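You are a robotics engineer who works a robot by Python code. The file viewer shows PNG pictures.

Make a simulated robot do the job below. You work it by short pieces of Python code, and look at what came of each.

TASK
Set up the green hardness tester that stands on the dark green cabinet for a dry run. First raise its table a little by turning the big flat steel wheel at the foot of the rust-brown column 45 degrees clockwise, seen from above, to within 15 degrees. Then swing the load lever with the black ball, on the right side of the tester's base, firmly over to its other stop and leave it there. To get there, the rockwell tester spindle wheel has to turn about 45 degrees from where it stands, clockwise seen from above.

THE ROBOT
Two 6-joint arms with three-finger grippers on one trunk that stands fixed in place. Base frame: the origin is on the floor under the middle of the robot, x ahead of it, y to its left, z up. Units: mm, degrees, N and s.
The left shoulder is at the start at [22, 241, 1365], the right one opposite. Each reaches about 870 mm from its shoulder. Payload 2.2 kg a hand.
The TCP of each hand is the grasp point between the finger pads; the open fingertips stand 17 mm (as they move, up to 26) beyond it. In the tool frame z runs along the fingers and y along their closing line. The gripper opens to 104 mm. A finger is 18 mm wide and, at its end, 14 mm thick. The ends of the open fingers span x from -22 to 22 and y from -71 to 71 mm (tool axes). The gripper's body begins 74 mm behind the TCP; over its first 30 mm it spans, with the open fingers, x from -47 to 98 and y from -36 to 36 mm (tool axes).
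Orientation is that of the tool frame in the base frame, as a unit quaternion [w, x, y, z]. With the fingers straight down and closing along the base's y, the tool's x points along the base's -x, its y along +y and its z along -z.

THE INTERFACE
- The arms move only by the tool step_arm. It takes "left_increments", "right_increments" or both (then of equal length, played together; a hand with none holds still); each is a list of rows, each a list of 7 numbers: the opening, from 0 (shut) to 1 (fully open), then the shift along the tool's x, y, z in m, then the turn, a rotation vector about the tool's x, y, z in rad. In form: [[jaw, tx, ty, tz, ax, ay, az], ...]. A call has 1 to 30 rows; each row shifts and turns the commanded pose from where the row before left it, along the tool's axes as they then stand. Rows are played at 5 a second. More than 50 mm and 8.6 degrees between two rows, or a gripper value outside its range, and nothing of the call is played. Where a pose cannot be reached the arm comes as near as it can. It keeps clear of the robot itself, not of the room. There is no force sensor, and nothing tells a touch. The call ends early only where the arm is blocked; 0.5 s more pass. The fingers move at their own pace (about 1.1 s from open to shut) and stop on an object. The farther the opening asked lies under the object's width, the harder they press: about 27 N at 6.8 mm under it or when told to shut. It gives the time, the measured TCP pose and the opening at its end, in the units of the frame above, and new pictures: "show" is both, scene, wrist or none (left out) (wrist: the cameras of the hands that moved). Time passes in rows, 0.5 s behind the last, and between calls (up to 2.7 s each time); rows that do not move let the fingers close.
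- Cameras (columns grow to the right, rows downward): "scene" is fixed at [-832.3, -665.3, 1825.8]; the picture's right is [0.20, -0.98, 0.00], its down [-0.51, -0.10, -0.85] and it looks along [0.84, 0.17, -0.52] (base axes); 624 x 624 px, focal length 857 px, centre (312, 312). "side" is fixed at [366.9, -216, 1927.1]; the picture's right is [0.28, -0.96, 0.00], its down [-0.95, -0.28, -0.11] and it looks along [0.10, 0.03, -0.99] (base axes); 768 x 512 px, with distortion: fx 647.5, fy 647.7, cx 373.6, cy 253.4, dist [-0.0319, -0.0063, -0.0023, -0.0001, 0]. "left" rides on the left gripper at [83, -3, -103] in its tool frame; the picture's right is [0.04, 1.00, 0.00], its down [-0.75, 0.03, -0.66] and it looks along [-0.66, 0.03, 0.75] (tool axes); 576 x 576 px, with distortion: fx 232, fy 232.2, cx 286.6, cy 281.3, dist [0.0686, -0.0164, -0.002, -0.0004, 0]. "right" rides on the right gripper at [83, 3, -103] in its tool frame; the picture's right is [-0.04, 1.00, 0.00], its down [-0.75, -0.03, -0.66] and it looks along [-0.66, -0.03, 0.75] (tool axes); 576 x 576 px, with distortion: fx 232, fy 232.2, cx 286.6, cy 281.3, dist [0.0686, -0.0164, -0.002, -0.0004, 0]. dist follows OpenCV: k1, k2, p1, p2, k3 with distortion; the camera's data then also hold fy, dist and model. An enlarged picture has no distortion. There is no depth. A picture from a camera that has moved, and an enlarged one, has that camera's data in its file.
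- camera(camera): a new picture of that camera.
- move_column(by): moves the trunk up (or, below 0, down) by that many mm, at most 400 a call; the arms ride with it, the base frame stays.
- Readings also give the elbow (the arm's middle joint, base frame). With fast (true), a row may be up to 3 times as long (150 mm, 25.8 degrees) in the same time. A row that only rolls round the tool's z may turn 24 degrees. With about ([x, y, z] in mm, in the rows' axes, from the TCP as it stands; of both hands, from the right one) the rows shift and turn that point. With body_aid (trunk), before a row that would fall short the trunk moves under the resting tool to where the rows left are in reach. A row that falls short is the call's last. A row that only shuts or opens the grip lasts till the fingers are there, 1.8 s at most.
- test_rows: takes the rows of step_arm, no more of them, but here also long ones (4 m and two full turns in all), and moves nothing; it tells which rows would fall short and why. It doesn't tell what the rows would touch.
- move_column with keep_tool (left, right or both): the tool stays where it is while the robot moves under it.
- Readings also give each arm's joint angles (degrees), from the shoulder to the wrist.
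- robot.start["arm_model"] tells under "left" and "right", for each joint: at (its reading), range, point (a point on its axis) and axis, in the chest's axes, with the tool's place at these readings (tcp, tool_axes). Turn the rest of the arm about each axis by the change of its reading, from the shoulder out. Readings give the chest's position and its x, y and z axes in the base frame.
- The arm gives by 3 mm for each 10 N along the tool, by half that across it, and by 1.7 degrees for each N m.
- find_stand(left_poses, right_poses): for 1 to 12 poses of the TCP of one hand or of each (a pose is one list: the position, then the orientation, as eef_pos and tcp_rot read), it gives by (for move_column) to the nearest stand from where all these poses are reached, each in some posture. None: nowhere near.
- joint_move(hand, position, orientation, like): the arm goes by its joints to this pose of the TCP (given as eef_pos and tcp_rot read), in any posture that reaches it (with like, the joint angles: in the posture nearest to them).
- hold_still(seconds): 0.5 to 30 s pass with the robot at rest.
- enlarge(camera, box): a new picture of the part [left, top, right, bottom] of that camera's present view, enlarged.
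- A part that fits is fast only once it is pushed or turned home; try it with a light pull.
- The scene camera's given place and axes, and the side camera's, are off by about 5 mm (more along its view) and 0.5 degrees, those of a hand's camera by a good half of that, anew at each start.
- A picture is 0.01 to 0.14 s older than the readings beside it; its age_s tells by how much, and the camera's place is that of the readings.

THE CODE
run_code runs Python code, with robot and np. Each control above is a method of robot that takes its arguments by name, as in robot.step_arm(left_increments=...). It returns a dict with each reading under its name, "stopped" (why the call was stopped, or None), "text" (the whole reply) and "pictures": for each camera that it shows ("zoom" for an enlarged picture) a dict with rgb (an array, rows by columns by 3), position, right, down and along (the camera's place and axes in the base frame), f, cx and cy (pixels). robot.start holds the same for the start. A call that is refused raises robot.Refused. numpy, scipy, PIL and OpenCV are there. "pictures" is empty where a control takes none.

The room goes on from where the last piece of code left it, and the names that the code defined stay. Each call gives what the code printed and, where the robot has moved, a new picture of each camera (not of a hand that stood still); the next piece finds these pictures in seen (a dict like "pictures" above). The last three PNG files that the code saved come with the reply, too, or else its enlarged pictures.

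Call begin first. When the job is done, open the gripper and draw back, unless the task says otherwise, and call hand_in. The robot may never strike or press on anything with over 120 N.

Request:
begin()

```text
The code runs in /workdir/runs/start0.
time_s: 0.0
left_eef_pos: [614.1, 240.9, 1070.5]
left_tcp_rot: [0.001, 0.001, 1.0, 0.001]
left_finger_gap: 104.1
left_joint angles: [53.0, 0.0, 0.0, 61.8, 0.0, -114.3, 0.0]
left_elbow: [312.0, 241.1, 1177.9]
right_eef_pos: [356.5, -445.5, 1129.5]
right_tcp_rot: [0.0, 0.0, 1.0, 0.0]
right_finger_gap: 104.1
right_joint angles: [-17.5, 112.1, 0.0, 118.2, 100.9, -63.8, 29.2]
right_elbow: [92.3, -560.7, 1476.1]
trunk travel left (down, up): [-557.0, 185.0]
chest position: [3.5, -0.3, 1363.7]
chest axes: [[1.0, 0.0002, -0.0095], [-0.0002, 1.0, 0.0001], [0.0095, -0.0001, 1.0]]
at 0 s; pictures: scene, right, left, side
```

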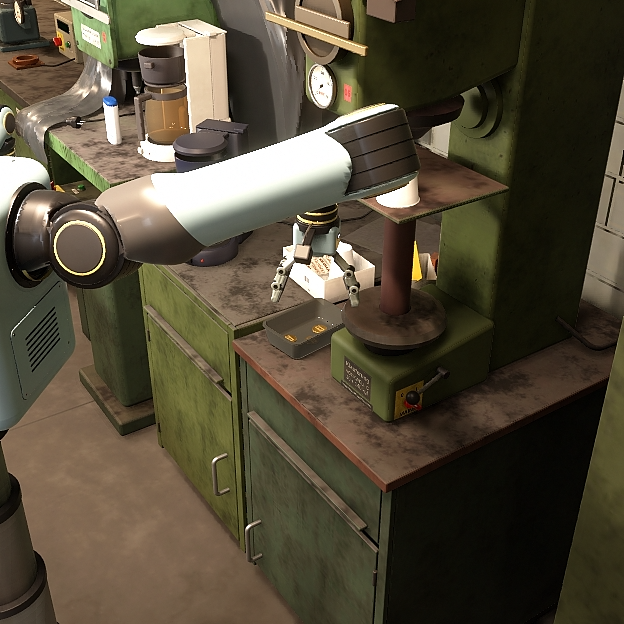

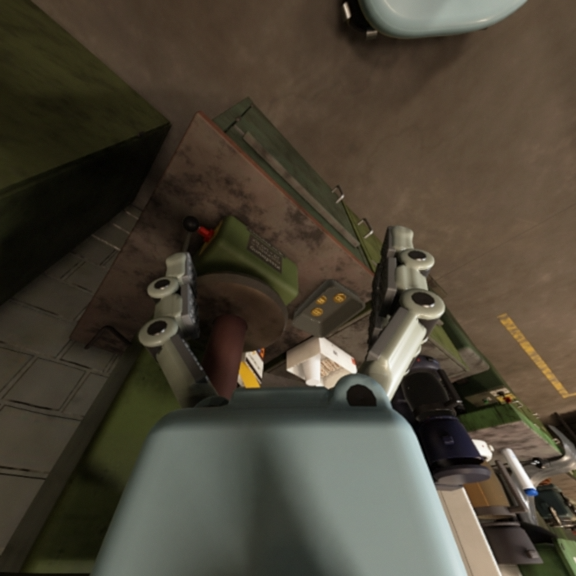

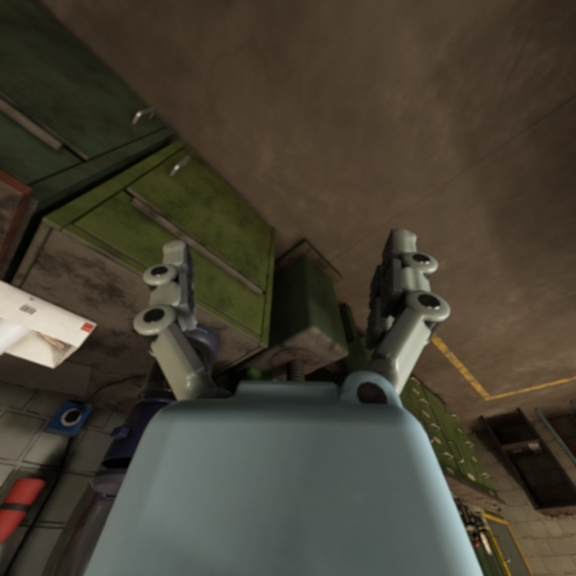

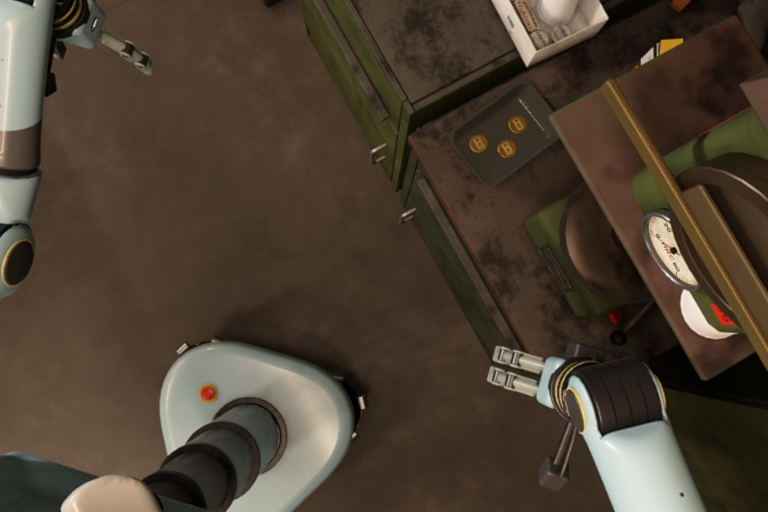

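```python
print(robot.start.keys())
print(robot.start['arm_model'])
for k,v in robot.start['pictures'].items():
    print(k,{a:b for a,b in v.items() if a!='rgb'})
Z={}
Z['sc1']=robot.enlarge(camera='scene',box=[310,260,510,460])['pictures']['zoom']
Z['si1']=robot.enlarge(camera='side',box=[500,160,700,360])['pictures']['zoom']
Z['r1']=robot.enlarge(camera='right',box=[150,190,330,370])['pictures']['zoom']
for k,v in Z.items():
    print(k,v['rgb'].shape,{a:b for a,b in v.items() if a!='rgb'})
```

```text
dict_keys(['stopped', 'text', 'time_s', 'left_eef_pos', 'left_tcp_rot', 'left_finger_gap', 'left_joint angles', 'left_elbow', 'right_eef_pos', 'right_tcp_rot', 'right_finger_gap', 'right_joint angles', 'right_elbow', 'trunk travel left (down, up)', 'chest position', 'chest axes', 'pictures', 'arm_model'])
{'left': {'at': [52.97, 0.0, 0.0, 61.82, -0.01, -114.28, -0.03], 'range': [[-66.0, 170.0], [-23.0, 147.0], [0.0, 0.0], [2.0, 144.0], [-164.0, 164.0], [-115.0, 115.0], [-172.0, 172.0]], 'point': [[19.5, 170.4, 0.2], [19.5, 241.4, 0.2], [101.7, 241.4, -61.8], [311.8, 241.4, -182.0], [416.6, 241.4, -167.1], [612.2, 241.4, -76.7], [612.7, 241.4, -131.7]], 'axis': [[0.0, -1.0, 0.0001], [0.6019, 0.0001, 0.7986], [0.0, 0.0, 0.0], [0.0, -1.0, 0.0001], [-0.9076, -0.0001, -0.4198], [0.0001, -1.0, -0.0001], [-0.0094, -0.0001, 1.0]], 'slides': [False, False, False, False, False, False, False], 'tcp': [614.1, 241.4, -288.8], 'tool_axes': [[-1.0, 0.0004, -0.0094], [0.0004, 1.0, 0.0001], [0.0094, 0.0001, -1.0]]}, 'right': {'at': [-17.52, 112.11, 0.0, 118.17, 100.89, -63.77, 29.17], 'range': [[-66.0, 170.0], [-23.0, 147.0], [0.0, 0.0], [2.0, 144.0], [-164.0, 164.0], [-115.0, 115.0], [-172.0, 172.0]], 'point': [[19.5, -170.0, 0.3], [19.5, -241.0, 0.3], [31.1, -336.4, 37.3], [87.3, -559.0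, 114.4], [183.8, -539.5, 75.6], [353.5, -445.2, -18.0], [354.0, -445.2, -73.0]], 'axis': [[0.0, -1.0, 0.0001], [-0.9538, 0.0, 0.3006], [0.0, 0.0, 0.0], [0.2785, 0.3765, 0.8836], [0.7874, 0.4373, -0.4345], [0.4875, -0.8731, 0.0046], [0.0094, 0.0, -1.0]], 'slides': [False, False, False, False, False, False, False], 'tcp': [355.5, -445.2, -230.1], 'tool_axes': [[-1.0, -0.0001, -0.0094], [-0.0001, 1.0, 0.0], [0.0094, 0.0, -1.0]]}}
scene {'position': array([-832.3, -665.3, 1825.8]), 'right': array([ 0.197 , -0.9804,  0.    ]), 'down': array([-0.5106, -0.1026, -0.8536]), 'along': array([ 0.8369,  0.1681, -0.5208]), 'f': 857.2, 'cx': 312.0, 'cy': 312.0, 'age_s': 0.044}
right {'position': array([ 275.8, -441.5, 1232.3]), 'right': array([0.04  , 0.9992, 0.0012]), 'down': array([ 0.7542, -0.031 ,  0.6559]), 'along': array([ 0.6554, -0.0254, -0.7549]), 'f': 232.0, 'cx': 286.6, 'cy': 281.3, 'fy': 232.2, 'dist': array([ 0.0686, -0.0164, -0.002 , -0.0004,  0.    ]), 'model': 'radial', 'age_s': 0.029}
left {'position': array([ 531.6,  237.4, 1170.4]), 'right': array([-0.0395,  0.9992,  0.0011]), 'down': array([0.753 , 0.029 , 0.6573]), 'along': array([ 0.6568,  0.0267, -0.7535]), 'f': 232.0, 'cx': 286.6, 'cy': 281.3, 'fy': 232.2, 'dist': array([ 0.0686, -0.0164, -0.002 , -0.0004,  0.    ]), 'model': 'radial', 'age_s': 0.042}
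side {'position': array([ 366.9, -216. , 1927.1]), 'right': array([ 0.2826, -0.9592,  0.    ]), 'down': array([-0.9538, -0.281 , -0.1064]), 'along': array([ 0.1021,  0.0301, -0.9943]), 'f': 647.5, 'cx': 373.6, 'cy': 253.4, 'fy': 647.7, 'dist': array([-0.0319, -0.0063, -0.0023, -0.0001,  0.    ]), 'model': 'radial', 'age_s': 0.047}
sc1 (624, 624, 3) {'position': array([-832.3, -665.3, 1825.8]), 'right': array([ 0.197 , -0.9804,  0.    ]), 'down': array([-0.5106, -0.1026, -0.8536]), 'along': array([ 0.8369,  0.1681, -0.5208]), 'f': 2674.5, 'cx': 6.2, 'cy': 162.2, 'age_s': 0.044}
si1 (512, 768, 3) {'position': array([ 366.9, -216. , 1927.1]), 'right': array([ 0.2826, -0.9592,  0.    ]), 'down': array([-0.9538, -0.281 , -0.1064]), 'along': array([ 0.1021,  0.0301, -0.9943]), 'f': 1641.7, 'cx': -194.8, 'cy': 237.7, 'age_s': 0.047}
r1 (576, 576, 3) {'position': array([ 275.8, -441.5, 1232.3]), 'right': array([0.04  , 0.9992, 0.0012]), 'down': array([ 0.7542, -0.031 ,  0.6559]), 'along': array([ 0.6554, -0.0254, -0.7549]), 'f': 751.8, 'cx': 434.4, 'cy': 291.3, 'age_s': 0.029}
at 0 s; pictures: 002_zoom.png, 003_zoom.png, 004_zoom.png
```

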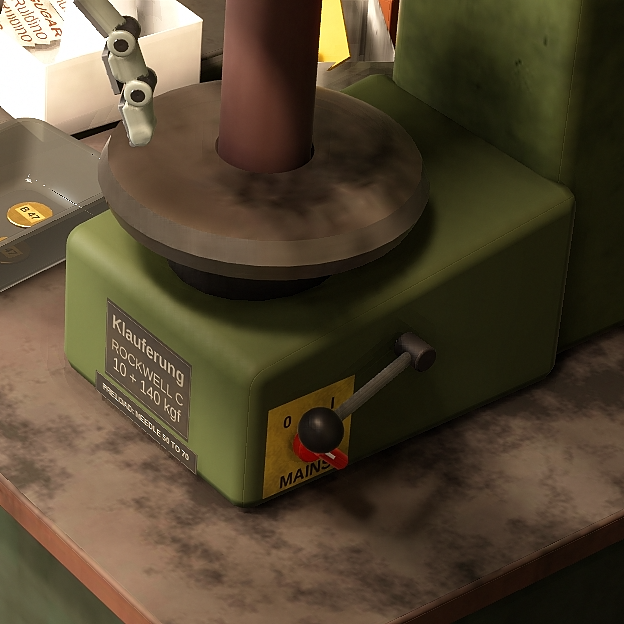

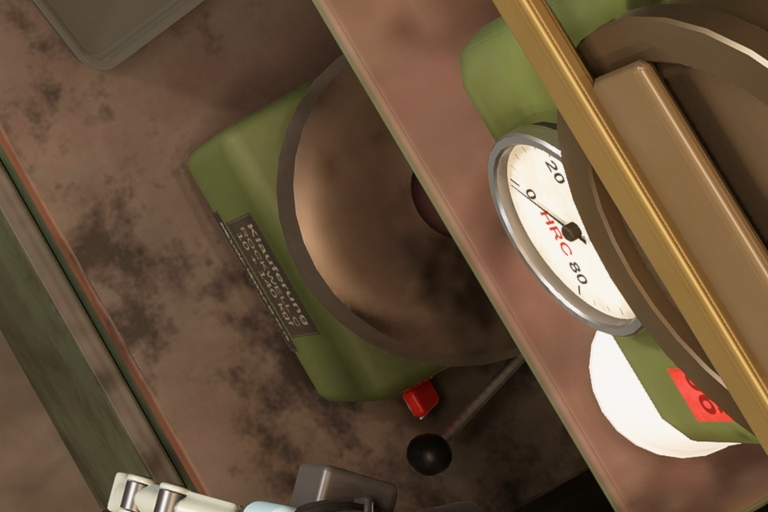

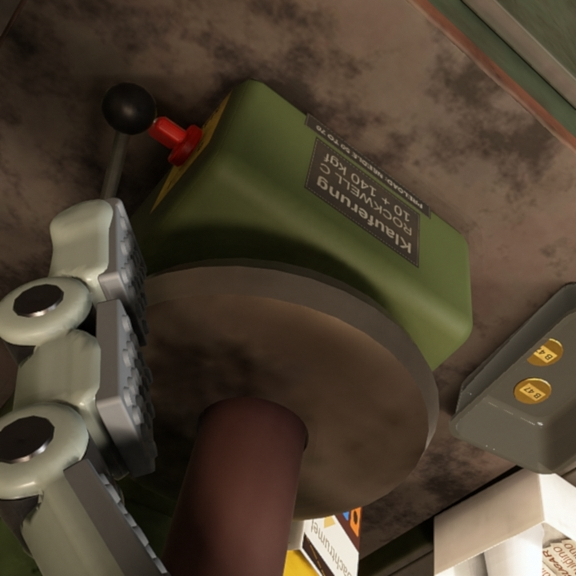

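```python
import cv2
from PIL import Image, ImageDraw
from scipy.spatial.transform import Rotation as Rot
from scipy.optimize import least_squares
np.set_printoptions(precision=1,suppress=True)
def ray(p,u,v):
    if p.get('dist') is not None:
        K=np.array([[p['f'],0,p['cx']],[0,p.get('fy',p['f']),p['cy']],[0,0,1]])
        x,y=cv2.undistortPoints(np.array([[[u,v]]],float),K,np.array(p['dist'],float))[0,0]
    else:
        x=(u-p['cx'])/p['f'];y=(v-p['cy'])/p['f']
    d=x*p['right']+y*p['down']+p['along']
    return np.array(p['position'],float),d/np.linalg.norm(d)
def proj(p,P):
    P=np.atleast_2d(np.array(P,float))-p['position']
    c=np.stack([P@p['right'],P@p['down'],P@p['along']],1)
    if p.get('dist') is not None:
        K=np.array([[p['f'],0,p['cx']],[0,p.get('fy',p['f']),p['cy']],[0,0,1]])
        return cv2.projectPoints(c.reshape(-1,1,3),np.zeros(3),np.zeros(3),K,np.array(p['dist'],float))[0][:,0]
    return c[:,:2]/c[:,2:]*p['f']+[p['cx'],p['cy']]
def tri(*obs):
    A=np.zeros((3,3));b=np.zeros(3);rs=[]
    for p,u,v in obs:
        o,d=ray(p,u,v);M=np.eye(3)-np.outer(d,d);A+=M;b+=M@o;rs.append((o,M))
    X=np.linalg.solve(A,b)
    return X,[round(float(np.linalg.norm(M@(X-o))),1) for o,M in rs]
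def onz(p,u,v,z):
    o,d=ray(p,u,v);return o+d*(z-o[2])/d[2]
print('ball',tri((Z['sc1'],320,430),(Z['si1'],429,454),(Z['r1'],128,108)))
print('label TL',tri((Z['sc1'],107,299),(Z['si1'],249,212),(Z['r1'],419,267)))
print('label TR',tri((Z['sc1'],191,364),(Z['si1'],319,332),(Z['r1'],304,191)))
print('label BR',tri((Z['sc1'],196,474),(Z['si1'],295,352),(Z['r1'],307,115)))
print('B47',tri((Z['sc1'],30,214),(Z['r1'],532,391)))
print('switch',tri((Z['sc1'],335,456),(Z['si1'],421,405),(Z['r1'],163,130)))
Z['sc2']=robot.enlarge(camera='scene',box=[260,0,560,300])['pictures']['zoom']
Z['sc3']=robot.enlarge(camera='scene',box=[380,340,484,444])['pictures']['zoom']
Z['sc4']=robot.enlarge(camera='scene',box=[338,255,452,369])['pictures']['zoom']
```

```text
ball (array([ 453.3, -604. ,  868.5]), [8.3, 2.3, 6.1])
label TL (array([ 574.1, -456.6,  860. ]), [8.2, 1.2, 7.0])
label TR (array([ 510.5, -519.5,  863.9]), [8.5, 0.9, 7.6])
label BR (array([ 503.2, -527.6,  785.3]), [9.4, 2.6, 7.0])
B47 (array([ 785. , -366.4,  781. ]), [8.4, 8.4])
switch (array([ 489.5, -609.8,  822.4]), [6.0, 0.7, 6.3])
at 0 s; pictures: 005_zoom.png, 006_zoom.png, 007_zoom.png
```

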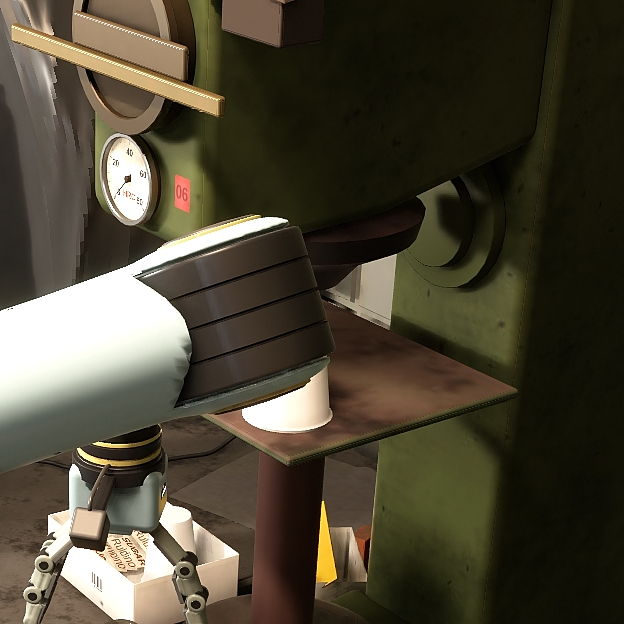

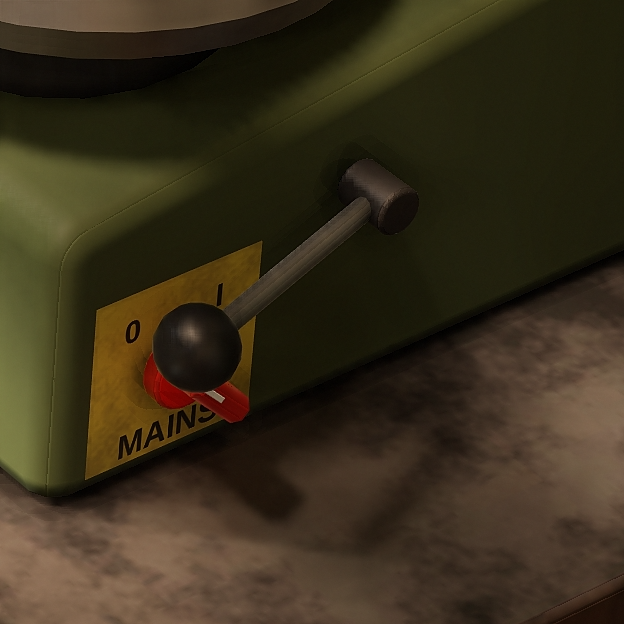

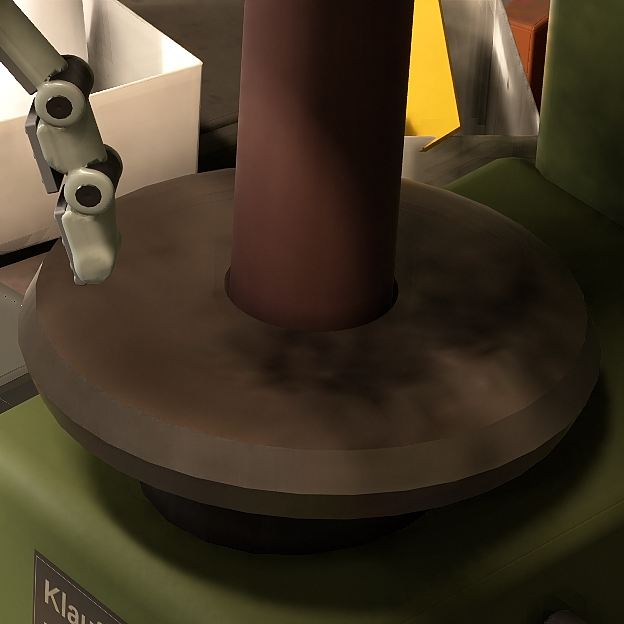

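```python
S=robot.start['pictures']
print('cab corner',tri((S['scene'],386,486),(S['right'],198,113)))
print('cab corner L',tri((S['scene'],234,341),(S['side'],409,137)))
print('table FR',tri((Z['sc2'],290,462),(S['side'],703,379)))
print('table FL',onz(S['side'],550,116,1200))
for z in (0,):print('big machine corner floor',onz(S['right'],170,124,0))
print('dial',tri((Z['sc2'],128,179),(Z['si1'],570,231)))
print('bar R',tri((Z['sc2'],220,100),(S['side'],767,345)),'bar L',tri((Z['sc2'],14,28),(S['side'],607,82)))
for k in ['right']:
    im=Image.fromarray(S[k]['rgb']).resize((1152,1152),Image.LANCZOS);im.save('a.png')
im=Image.fromarray(S['scene']['rgb']).resize((1248,1248),Image.LANCZOS);im.save('b.png')
```

```text
cab corner (array([ 317.2, -576.3,  767.2]), [7.6, 7.6])
cab corner L (array([ 708.8, -180.1,  770. ]), [2.7, 2.7])
table FR (array([ 405.9, -561.7, 1241.8]), [4.2, 4.2])
table FL [ 652.7 -344.9 1200. ]
big machine corner floor [ 428.3 -949.9    0. ]
dial (array([ 484.5, -420.1, 1428.1]), [4.4, 4.4])
bar R (array([ 429.1, -483.7, 1496.7]), [9.9, 9.9]) bar L (array([ 558.9, -315. , 1517.9]), [4.0, 4.0])
at 0 s; pictures: a.png, b.png
```

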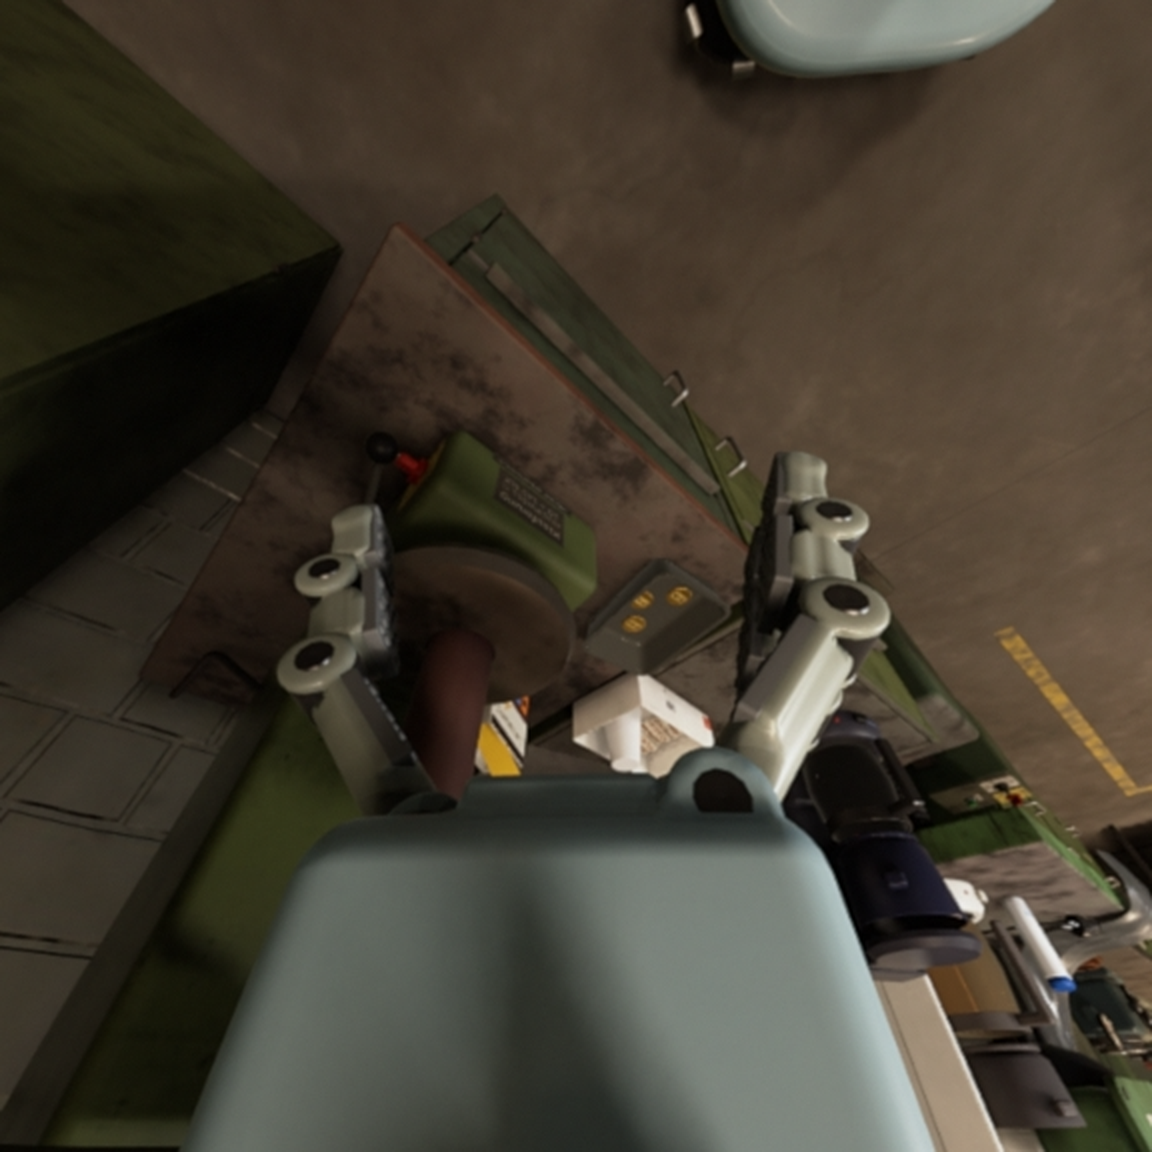

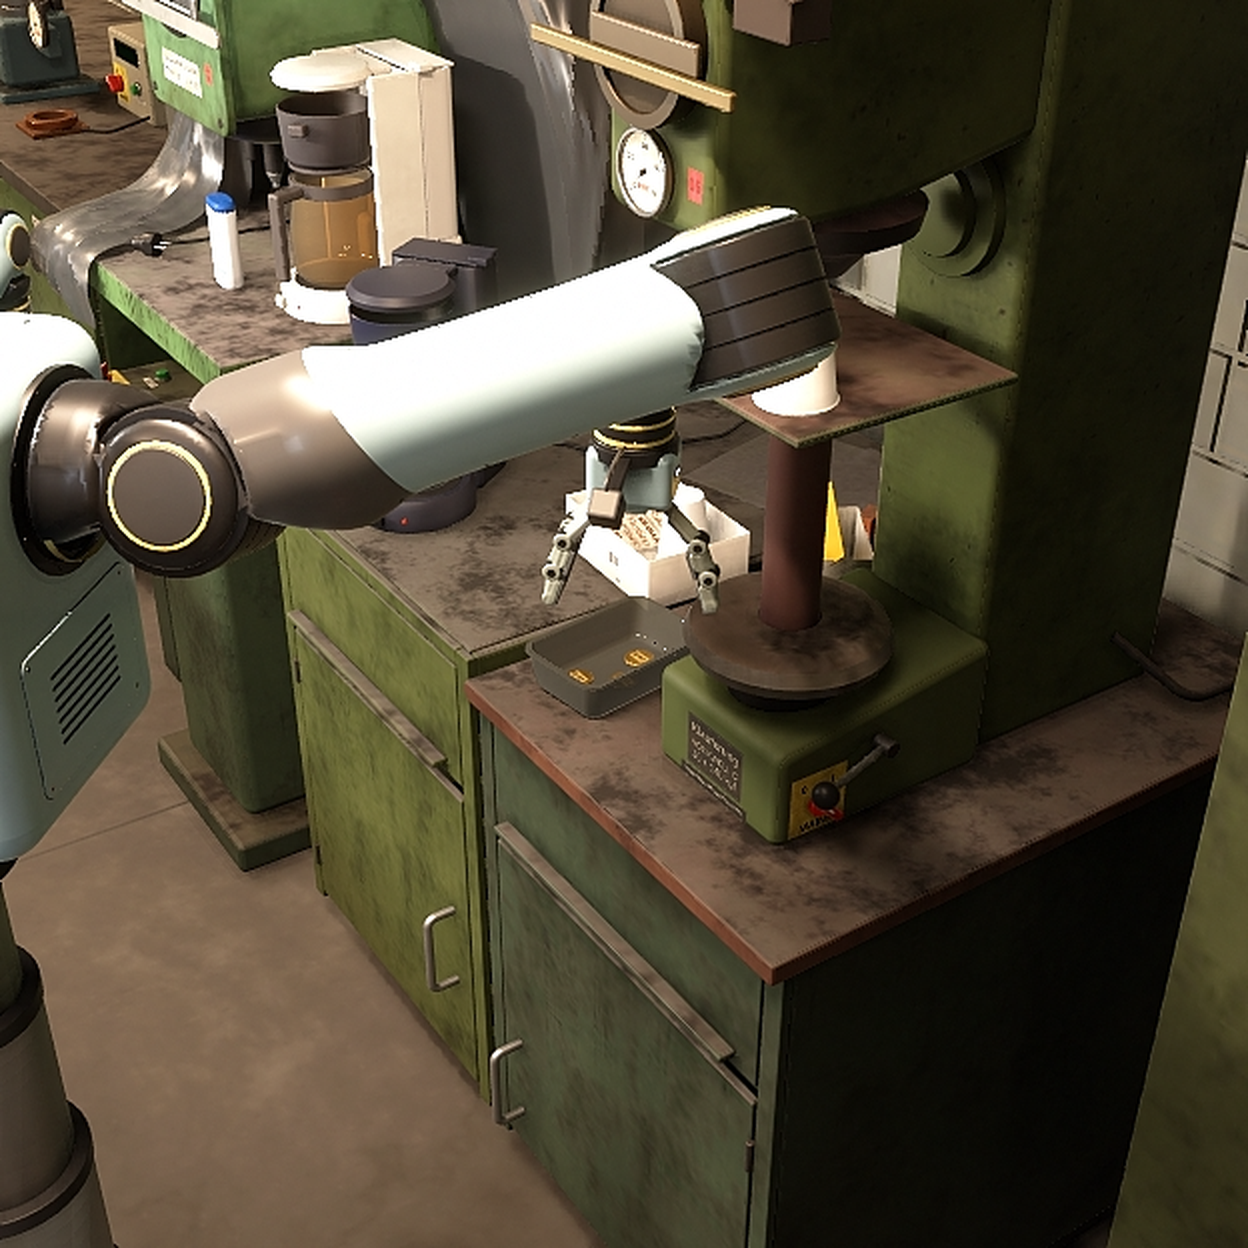

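```python
AM=robot.start['arm_model']
st=dict(robot.start)
def upd(r):
    global st
    for k,v in r.items():
        if k!='pictures': st[k]=v
    return r
def q2R(q): return Rot.from_quat([q[1],q[2],q[3],q[0]]).as_matrix()
def R2q(R):
    q=Rot.from_matrix(R).as_quat();return [float(q[3]),float(q[0]),float(q[1]),float(q[2])]
def fk(h,q,cp=None,ca=None):
    m=AM[h];cp=np.array(st['chest position'] if cp is None else cp,float);ca=np.array(st['chest axes'] if ca is None else ca,float).T
    R=np.eye(3);t=np.zeros(3);pts=[]
    for i in range(7):
        p=np.array(m['point'][i]);a=np.array(m['axis'][i])
        pts.append(R@p+t)
        if np.linalg.norm(a)<.5: continue
        Ri=Rot.from_rotvec(a/np.linalg.norm(a)*np.radians(q[i]-m['at'][i])).as_matrix()
        t=t+R@(p-Ri@p);R=R@Ri
    P=R@np.array(m['tcp'])+t;RT=R@np.array(m['tool_axes']).T
    return ca@P+cp,ca@RT,np.array([ca@p+cp for p in pts])
def ik(h,P,R,cp=None,q0=None,n=30):
    m=AM[h];idx=[0,1,3,4,5,6];lo=np.array([m['range'][i][0] for i in idx]);hi=np.array([m['range'][i][1] for i in idx])
    def f(x):
        q=np.zeros(7);q[idx]=x
        p,r,_=fk(h,q,cp)
        return np.r_[p-P,200*Rot.from_matrix(r@R.T).as_rotvec()]
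    sols=[];rng=np.random.default_rng(0)
    for k in range(1 if q0 is not None else n):
        x0=np.clip(np.array(q0)[idx],lo+.01,hi-.01) if q0 is not None else rng.uniform(lo,hi)
        s=least_squares(f,x0,bounds=(lo,hi),max_nfev=60)
        if np.linalg.norm(s.fun)<2 or q0 is not None:
            q=np.zeros(7);q[idx]=s.x
            if q0 is not None: return q,np.linalg.norm(s.fun)
            if all(np.abs(q-o).max()>3 for o in sols): sols.append(q)
    return sols
def Rzx(z,x):
    z=np.array(z,float);z/=np.linalg.norm(z);x=np.array(x,float);x=x-z*(x@z);x/=np.linalg.norm(x)
    return np.stack([x,np.cross(z,x),z],1)
def dirv(yaw,pitch=0):
    y,p=np.radians([yaw,pitch]);return np.array([np.cos(y)*np.cos(p),np.sin(y)*np.cos(p),-np.sin(p)])
print(fk('right',st['right_joint angles']))
# big machine edge
o,d=ray(S['scene'],590,470);o2,d2=ray(S['right'],80,157)
s=np.linalg.solve(np.c_[d[:2],-d2[:2]],(o2-o)[:2]);print('machine edge',o+d*s[0],o2+d2*s[1])
print(onz(S['right'],30,0,0))
C=np.array([600,-555,930.])
for dz in (0,-150,-300):
  cp=np.array(st['chest position'])+[0,0,dz]
  for yaw in (-10,-55):
    for sgn in (1,-1):
        z=dirv(yaw);y=np.array([0,0,sgn]);R=np.stack([np.cross(y,z),y,z],1)
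        sols=ik('right',C-z*90,R,cp,n=10)
        print(dz,yaw,sgn,[(s.round().tolist(),fk('right',s,cp)[2][3].round().tolist()) for s in sols])
```

```text
(array([ 356.7, -445.2, 1130.2]), array([[-1., -0., -0.],
       [-0.,  1.,  0.],
       [ 0.,  0., -1.]]), array([[  23. , -170.3, 1363.8],
       [  23.1, -241.3, 1363.8],
       [  35. , -336.7, 1400.7],
       [  91.9, -559.3, 1477.2],
       [ 188.1, -539.7, 1437.5],
       [ 356.8, -445.3, 1342.3],
       [ 356.8, -445.3, 1287.3]]))
machine edge [ 411.8 -925.6  779.9] [ 411.8 -925.6  615.4]
[   84.6 -1281.4     0. ]
0 -10 1 [([-4.0, 33.0, 0.0, 69.0, 30.0, 22.0, 95.0], [29.0, -426.0, 1073.0]), ([-4.0, 33.0, 0.0, 69.0, -150.0, -22.0, -85.0], [29.0, -426.0, 1073.0])]
0 -10 -1 [([-4.0, 33.0, 0.0, 69.0, 30.0, 22.0, -85.0], [29.0, -426.0, 1073.0]), ([-4.0, 33.0, 0.0, 69.0, -150.0, -22.0, 95.0], [29.0, -426.0, 1073.0])]
0 -55 1 [([13.0, 7.0, 0.0, 62.0, 86.0, 53.0, 18.0], [128.0, -285.0, 1039.0]), ([13.0, 7.0, 0.0, 62.0, -94.0, -53.0, -162.0], [128.0, -285.0, 1039.0])]
0 -55 -1 [([13.0, 7.0, 0.0, 62.0, 86.0, 53.0, -162.0], [128.0, -285.0, 1039.0]), ([13.0, 7.0, 0.0, 62.0, -94.0, -53.0, 18.0], [128.0, -285.0, 1039.0])]
-150 -10 1 [([-16.0, 54.0, 0.0, 99.0, 110.0, 20.0, 34.0], [-5.0, -517.0, 1009.0]), ([-16.0, 54.0, 0.0, 99.0, -70.0, -20.0, -146.0], [-5.0, -517.0, 1010.0])]
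-150 -10 -1 [([-16.0, 54.0, 0.0, 99.0, 110.0, 20.0, -146.0], [-5.0, -517.0, 1009.0]), ([-16.0, 54.0, 0.0, 99.0, -70.0, -20.0, 34.0], [-5.0, -517.0, 1010.0])]
-150 -55 1 [([10.0, 11.0, 0.0, 93.0, 110.0, 57.0, -16.0], [111.0, -305.0, 887.0])]
-150 -55 -1 [([10.0, 11.0, 0.0, 93.0, -70.0, -57.0, -16.0], [111.0, -305.0, 887.0]), ([10.0, 11.0, 0.0, 93.0, 110.0, 57.0, 164.0], [111.0, -305.0, 887.0])]
-300 -10 1 []
-300 -10 -1 []
-300 -55 1 [([19.0, 14.0, 0.0, 110.0, 126.0, 68.0, -41.0], [159.0, -327.0, 759.0])]
-300 -55 -1 [([19.0, 14.0, 0.0, 110.0, 126.0, 68.0, 139.0], [159.0, -327.0, 759.0]), ([19.0, 15.0, 0.0, 110.0, -54.0, -68.0, -41.0], [159.0, -327.0, 759.0])]
at 0 s; pictures: none, as the robot has not moved
```

```python
def pose(h='right'): return np.array(st[h+'_eef_pos'],float),q2R(st[h+'_tcp_rot'])
def rows_to(P0,R0,P1,R1,jaw,step=25,ang=5,n=None):
    rv=Rot.from_matrix(R0.T@R1).as_rotvec()
    if n is None: n=max(1,int(np.ceil(max(np.linalg.norm(P1-P0)/step,np.degrees(np.linalg.norm(rv))/ang))))
    rows=[];R=R0.copy()
    for i in range(n):
        t=R.T@(P1-P0)/n/1000
        rows.append([float(jaw),*map(float,t),*map(float,rv/n)]);R=R@Rot.from_rotvec(rv/n).as_matrix()
    return rows
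JAW={'right':1.0,'left':1.0}
def play(rows,h='right',**kw):
    for i in range(0,len(rows),30):
        r=upd(robot.step_arm(**{h+'_increments':rows[i:i+30]},**kw))
        if r['stopped']: print('STOPPED',r['stopped']);break
    JAW[h]=rows[-1][0]
    return r
def rep(h='right'):
    P,R=pose(h);print(h,'P',P,'z',(R[:,2]*100).round(1),'y',(R[:,1]*100).round(1),'gap',st[h+'_finger_gap'],'q',st[h+'_joint angles'],'elbow',st[h+'_elbow'],'chest',st['chest position'])
def goto(P,R=None,jaw=None,h='right',step=25,ang=5,**kw):
    P0,R0=pose(h)
    r=play(rows_to(P0,R0,np.array(P,float),R0 if R is None else R,JAW[h] if jaw is None else jaw,step,ang),h,**kw)
    rep(h);return r
def jpath(h,q1,n=10):
    q0=np.array(st[h+'_joint angles'])
    for s in np.linspace(0,1,n+1):
        P,R,pts=fk(h,q0+(np.array(q1)-q0)*s);print(round(s,1),P,'wrist',pts[5],'elbow',pts[3],'cam',P+R@[83,3,-103])
Rv=Rzx(dirv(-30,20),[0,0,1]);Pv=np.array([400,-440,1010.])
sols=ik('right',Pv,Rv);print(sols)
for s in sols: print(s);jpath('right',s)
```

```text
[array([-26. ,  31.8,   0. , 124.6, 147. ,  52.2,  68.4]), array([ -26. ,   31.8,    0. ,  124.6,  -33. ,  -52.2, -111.6])]
[-26.   31.8   0.  124.6 147.   52.2  68.4]
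0.0 [ 356.7 -445.2 1130.2] wrist [ 356.8 -445.3 1342.3] elbow [  91.9 -559.3 1477.2] cam [ 273.8 -442.3 1233.3]
0.1 [ 374.  -392.  1107.8] wrist [ 345.4 -451.7 1309.3] elbow [  78.8 -574.2 1432.9] cam [ 279.1 -404.1 1199.1]
0.2 [ 395.2 -347.5 1103.8] wrist [ 333.  -453.8 1276.5] elbow [  63.9 -582.6 1387.5] cam [ 289.4 -365.4 1181.2]
0.3 [ 418.6 -318.1 1112.5] wrist [ 319.8 -451.6 1244.5] elbow [  47.3 -584.3 1341.9] cam [ 304.2 -333.1 1177.2]
0.4 [ 441.6 -307.4 1126.5] wrist [ 306.1 -445.3 1213.8] elbow [  29.5 -579.3 1297. ] cam [ 322.  -312.7 1182.8]
0.5 [ 460.7 -315.5 1138. ] wrist [ 292.1 -435.2 1185.1] elbow [  10.8 -567.6 1253.7] cam [ 340.2 -307.  1191.9]
0.6 [ 472.4 -338.7 1140.1] wrist [ 278.1 -421.6 1158.6] elbow [  -8.3 -549.5 1212.9] cam [ 355.8 -315.9 1198.3]
0.7 [ 473.6 -370.6 1128.3] wrist [ 264.4 -404.9 1134.9] elbow [ -27.5 -525.4 1175.4] cam [ 365.7 -336.3 1196.7]
0.8 [ 462.1 -403.5 1101.1] wrist [ 251.2 -385.4 1114.1] elbow [ -46.2 -495.7 1141.9] cam [ 367.1 -362.8 1183.8]
0.9 [ 437.3 -429.  1060.2] wrist [ 238.7 -363.8 1096.6] elbow [ -64. -461. 1113.] cam [ 358.4 -389.  1158.6]
1.0 [ 400. -440. 1010.] wrist [ 227.4 -340.4 1082.6] elbow [ -80.3 -422.  1089.1] cam [ 339.3 -408.4 1123.2]
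[ -26.    31.8    0.   124.6  -33.   -52.2 -111.6]
0.0 [ 356.7 -445.2 1130.2] wrist [ 356.8 -445.3 1342.3] elbow [  91.9 -559.3 1477.2] cam [ 273.8 -442.3 1233.3]
0.1 [ 367.7 -458.8 1098.5] wrist [ 345.4 -451.7 1309.3] elbow [  78.8 -574.2 1432.9] cam [ 277.3 -477.9 1193.2]
0.2 [ 379.2 -467.2 1069.9] wrist [ 333.  -453.8 1276.5] elbow [  63.9 -582.6 1387.5] cam [ 288.3 -506.1 1157.9]
0.3 [ 390.3 -471.2 1045.4] wrist [ 319.8 -451.6 1244.5] elbow [  47.4 -584.3 1341.9] cam [ 304.  -525.2 1129.9]
0.4 [ 400.3 -471.6 1025.6] wrist [ 306.1 -445.3 1213.8] elbow [  29.6 -579.3 1297.1] cam [ 321.  -534.6 1110.9]
0.5 [ 408.4 -469.5 1011. ] wrist [ 292.1 -435.2 1185.1] elbow [  10.9 -567.6 1253.8] cam [ 336.2 -534.2 1101.1]
0.6 [ 413.8 -465.4 1001.6] wrist [ 278.1 -421.6 1158.6] elbow [  -8.3 -549.6 1213.1] cam [ 346.9 -524.3 1099.4]
0.7 [ 415.9 -460.2  997.2] wrist [ 264.4 -404.8 1134.9] elbow [ -27.4 -525.5 1175.5] cam [ 351.8 -505.7 1103.6]
0.8 [ 414.4 -454.2  997.5] wrist [ 251.2 -385.4 1114.2] elbow [ -46.1 -495.8 1142. ] cam [ 351.1 -479.2 1111. ]
0.9 [ 409.1 -447.5 1002. ] wrist [ 238.8 -363.7 1096.7] elbow [ -63.9 -461.1 1113.1] cam [ 346.2 -446.1 1118.4]
1.0 [ 400. -440. 1010.] wrist [ 227.4 -340.3 1082.6] elbow [ -80.2 -422.1 1089.2] cam [ 339.3 -408.4 1123.2]
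at 0 s; pictures: none, as the robot has not moved
```

```python
r=upd(robot.joint_move(hand='right',position=Pv.tolist(),orientation=R2q(Rv),like=sols[1].tolist()));print(r['stopped']);rep()
Z['r2']=robot.enlarge(camera='right',box=[160,150,420,410])['pictures']['zoom']
Z['sc5']=robot.enlarge(camera='scene',box=[290,20,540,270])['pictures']['zoom']
```

```text
None
right P [ 400.5 -439.6 1009. ] z [ 81.7 -46.6 -34.1] y [-49.5 -86.9   0.2] gap 104.1 q [-26.0, 31.6, 0.0, 124.4, -33.1, -51.8, -111.8] elbow [-82.0, -420.8, 1088.7] chest [3.4, -0.0, 1363.5]
at 3 s; pictures: scene, right, side, 009_zoom.png, 010_zoom.png
```

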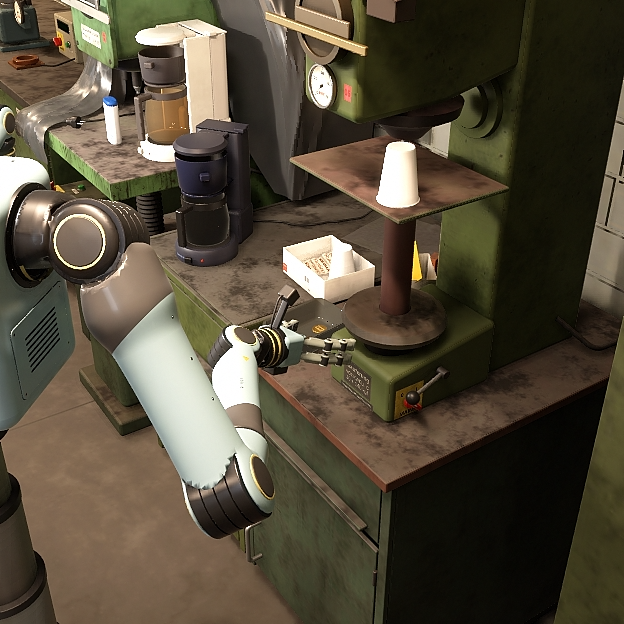

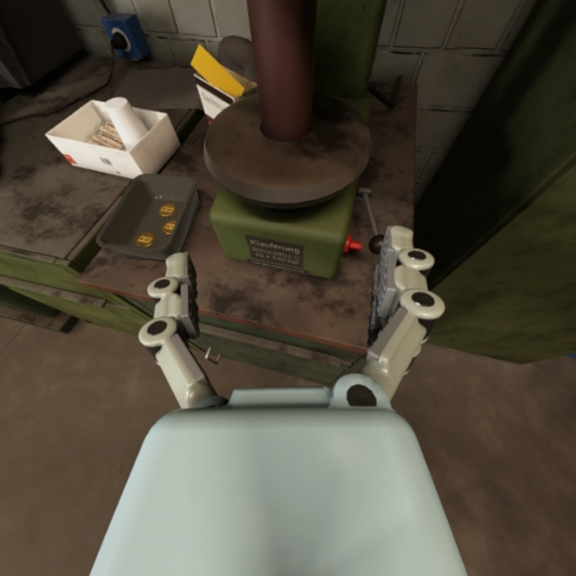

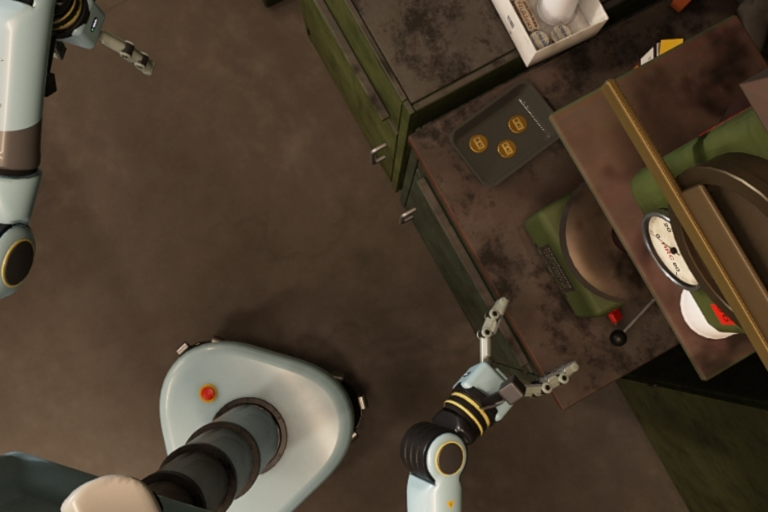

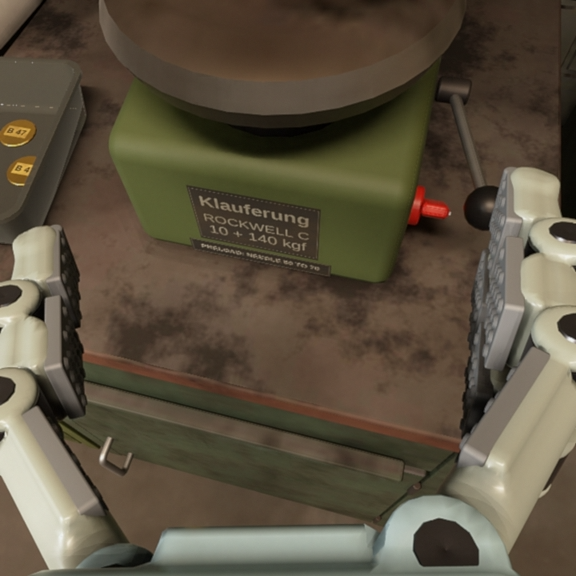

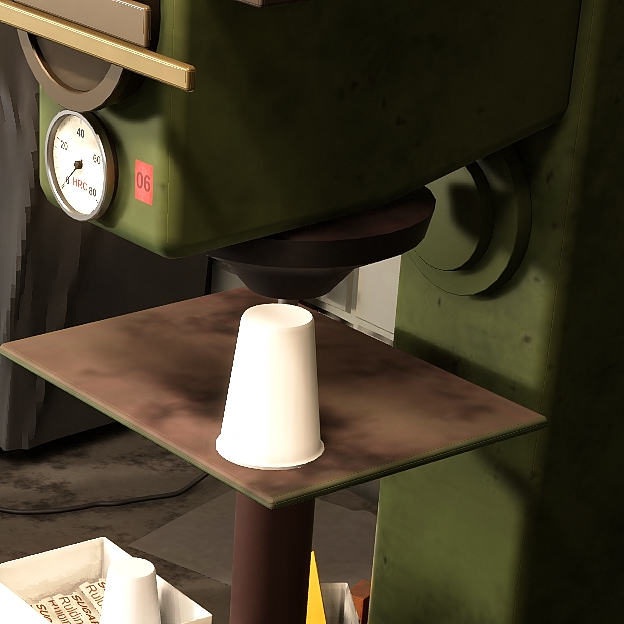

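```python
Z['r3']=robot.enlarge(camera='right',box=[190,70,400,280])['pictures']['zoom']
Z['sc6']=robot.enlarge(camera='scene',box=[338,255,452,369])['pictures']['zoom']
Rv2=Rzx(dirv(-15,0),[0,0,1]);Pv2=np.array([410,-500,880.])
q,e=ik('right',Pv2,Rv2,q0=st['right_joint angles']);print(q,e,fk('right',q)[2])
P0,R0=pose()
print(robot.test_rows(right_increments=rows_to(P0,R0,Pv2,Rv2,1))['text'])
```

```text
[ -18.8   27.3    0.    76.7 -134.5  -31.9  -13. ] 3.5671043522443376e-13 [[  22.9 -170.  1363.6]
 [  22.9 -241.  1363.6]
 [  -7.4 -288.2 1277.2]
 [ -49.3 -398.2 1065.6]
 [  21.7 -422.4  990.9]
 [ 205.1 -445.1  880. ]
 [ 258.2 -459.3  880. ]]
every row is in reach
at 3 s; pictures: scene, side, 012_zoom.png, 013_zoom.png
```

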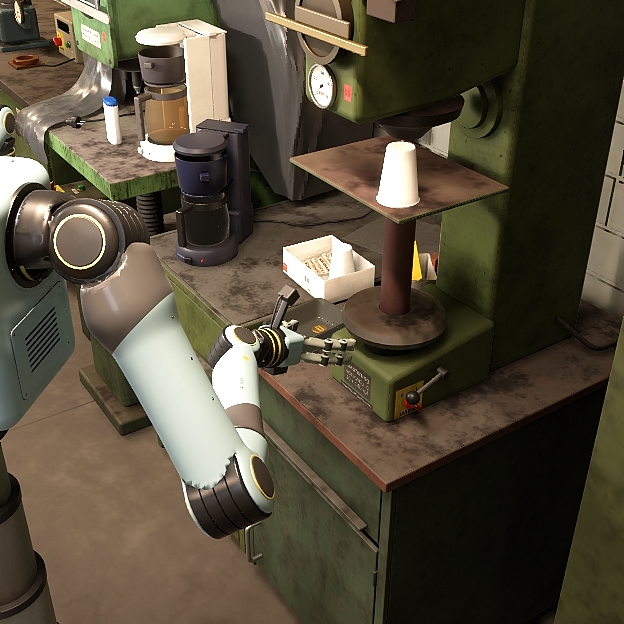

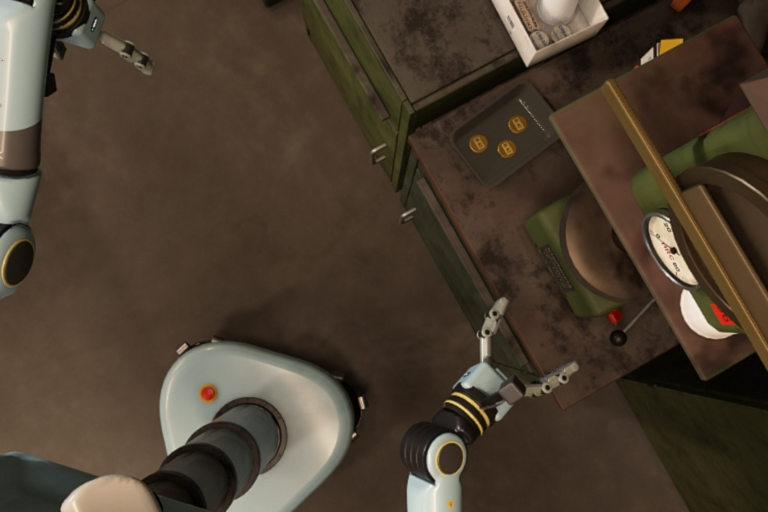

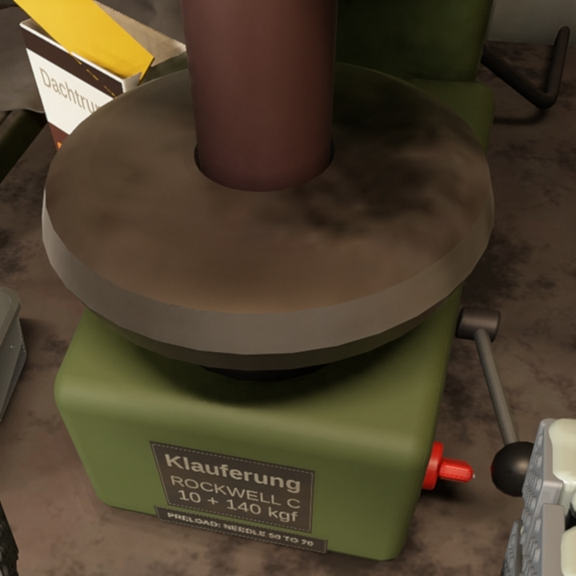

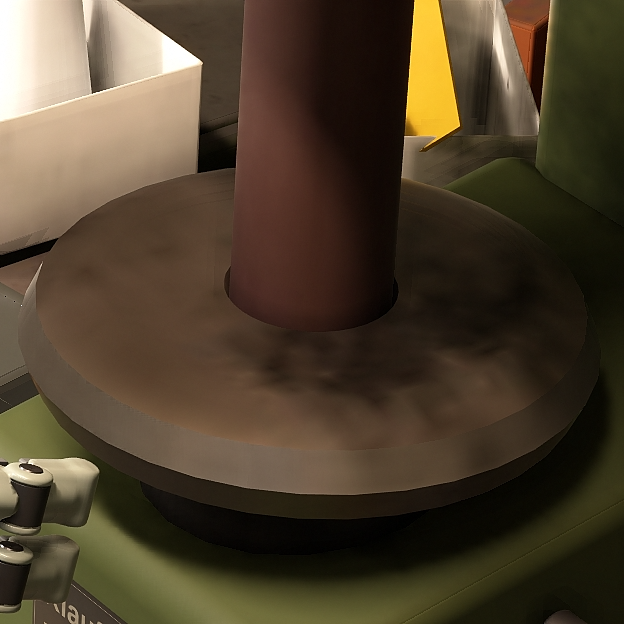

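```python
Rv2=Rzx(dirv(-20,0),[0,0,1]);Pv2=np.array([400,-480,872.])
goto(Pv2,Rv2)
Z['r4']=robot.enlarge(camera='right',box=[170,20,420,270])['pictures']['zoom']
```

```text
right P [ 399.6 -478.6  874.5] z [ 93.8 -34.8  -0.1] y [-34.8 -93.7  -0.6] gap 104.1 q [-19.7, 22.3, 0.0, 79.6, -125.9, -33.4, -25.3] elbow [-57.8, -370.4, 1056.3] chest [3.4, -0.2, 1363.5]
at 5 s; pictures: scene, right, side, 017_zoom.png
```

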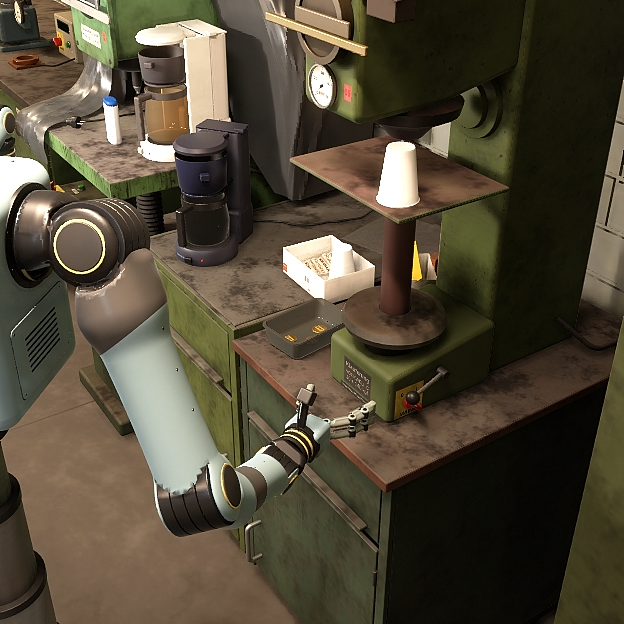

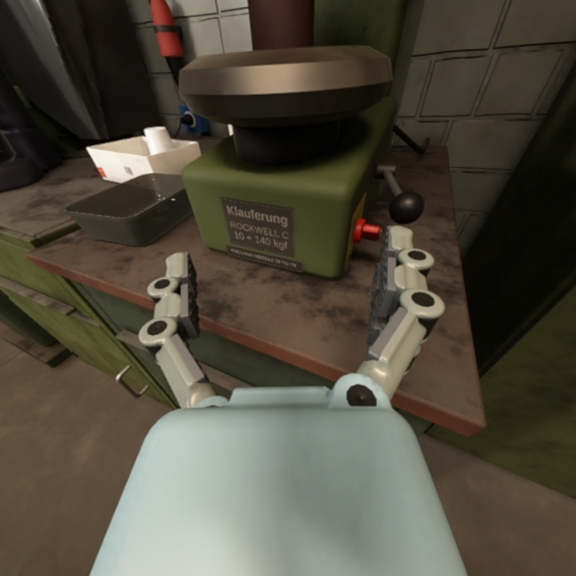

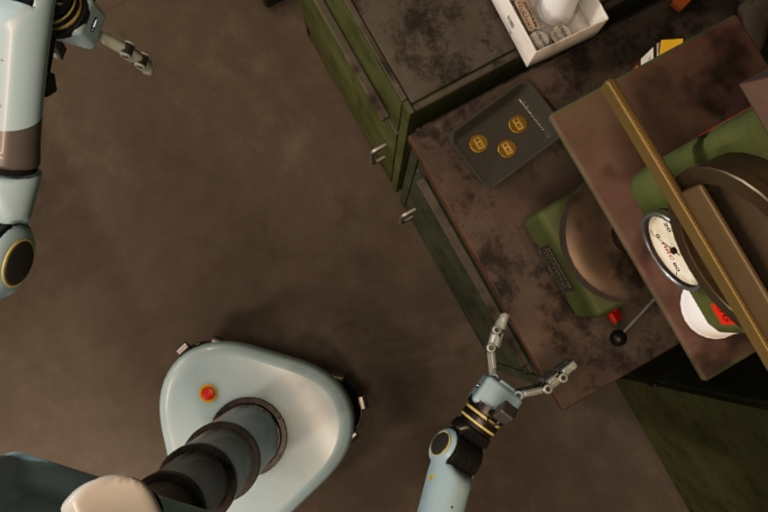

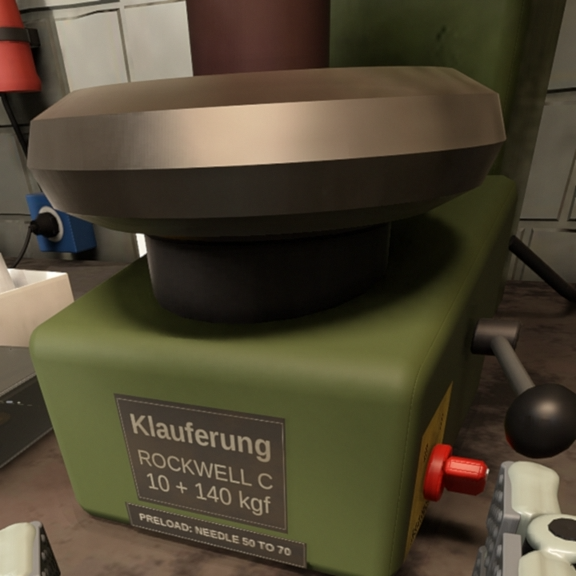

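```python
obs={'TL':[('r3',150,441),('r4',114,394),('r1',419,267),('r2',187,186),('sc1',107,299),('si1',249,212)],
'TR':[('r3',315,470),('r4',286,417),('r1',304,191),('r2',321,208),('sc1',191,364),('si1',319,332)],
'SBR':[('r3',326,553),('r4',305,568),('r1',307,115),('sc1',196,474)],
'ball':[('r3',518,469),('r4',542,420),('r1',128,108),('sc1',320,430),('si1',429,454)]}
for k,o in obs.items():
    X,e=tri(*[(Z[n],u,v) for n,u,v in o if n[0]=='r']);print(k,X,e,[(n,(proj(Z[n],X)[0]-[u,v]).round(1)) for n,u,v in o if n[0]=='s'])
for n in ('r3','r4'):
    Image.fromarray(np.clip((Z[n]['rgb']/255.)**.65*255,0,255).astype('uint8')).resize((1152,1152),Image.LANCZOS).save(n+'.png')
```

```text
TL [ 573.7 -461.7  857. ] [2.8, 0.8, 5.5, 3.3] [('sc1', array([19.8,  0.7])), ('si1', array([4.2, 3.9]))]
TR [ 511.3 -525.9  857.8] [3.8, 0.9, 6.8, 3.4] [('sc1', array([22.5,  2.1])), ('si1', array([5.6, 2.7]))]
SBR [ 506.8 -533.5  776.2] [5.3, 0.0, 5.4] [('sc1', array([23.3,  2.8]))]
ball [ 455.8 -611.   861.9] [4.4, 0.7, 4.1] [('sc1', array([23.7,  0.6])), ('si1', array([4.1, 0.5]))]
at 5 s; pictures: r3.png, r4.png
```

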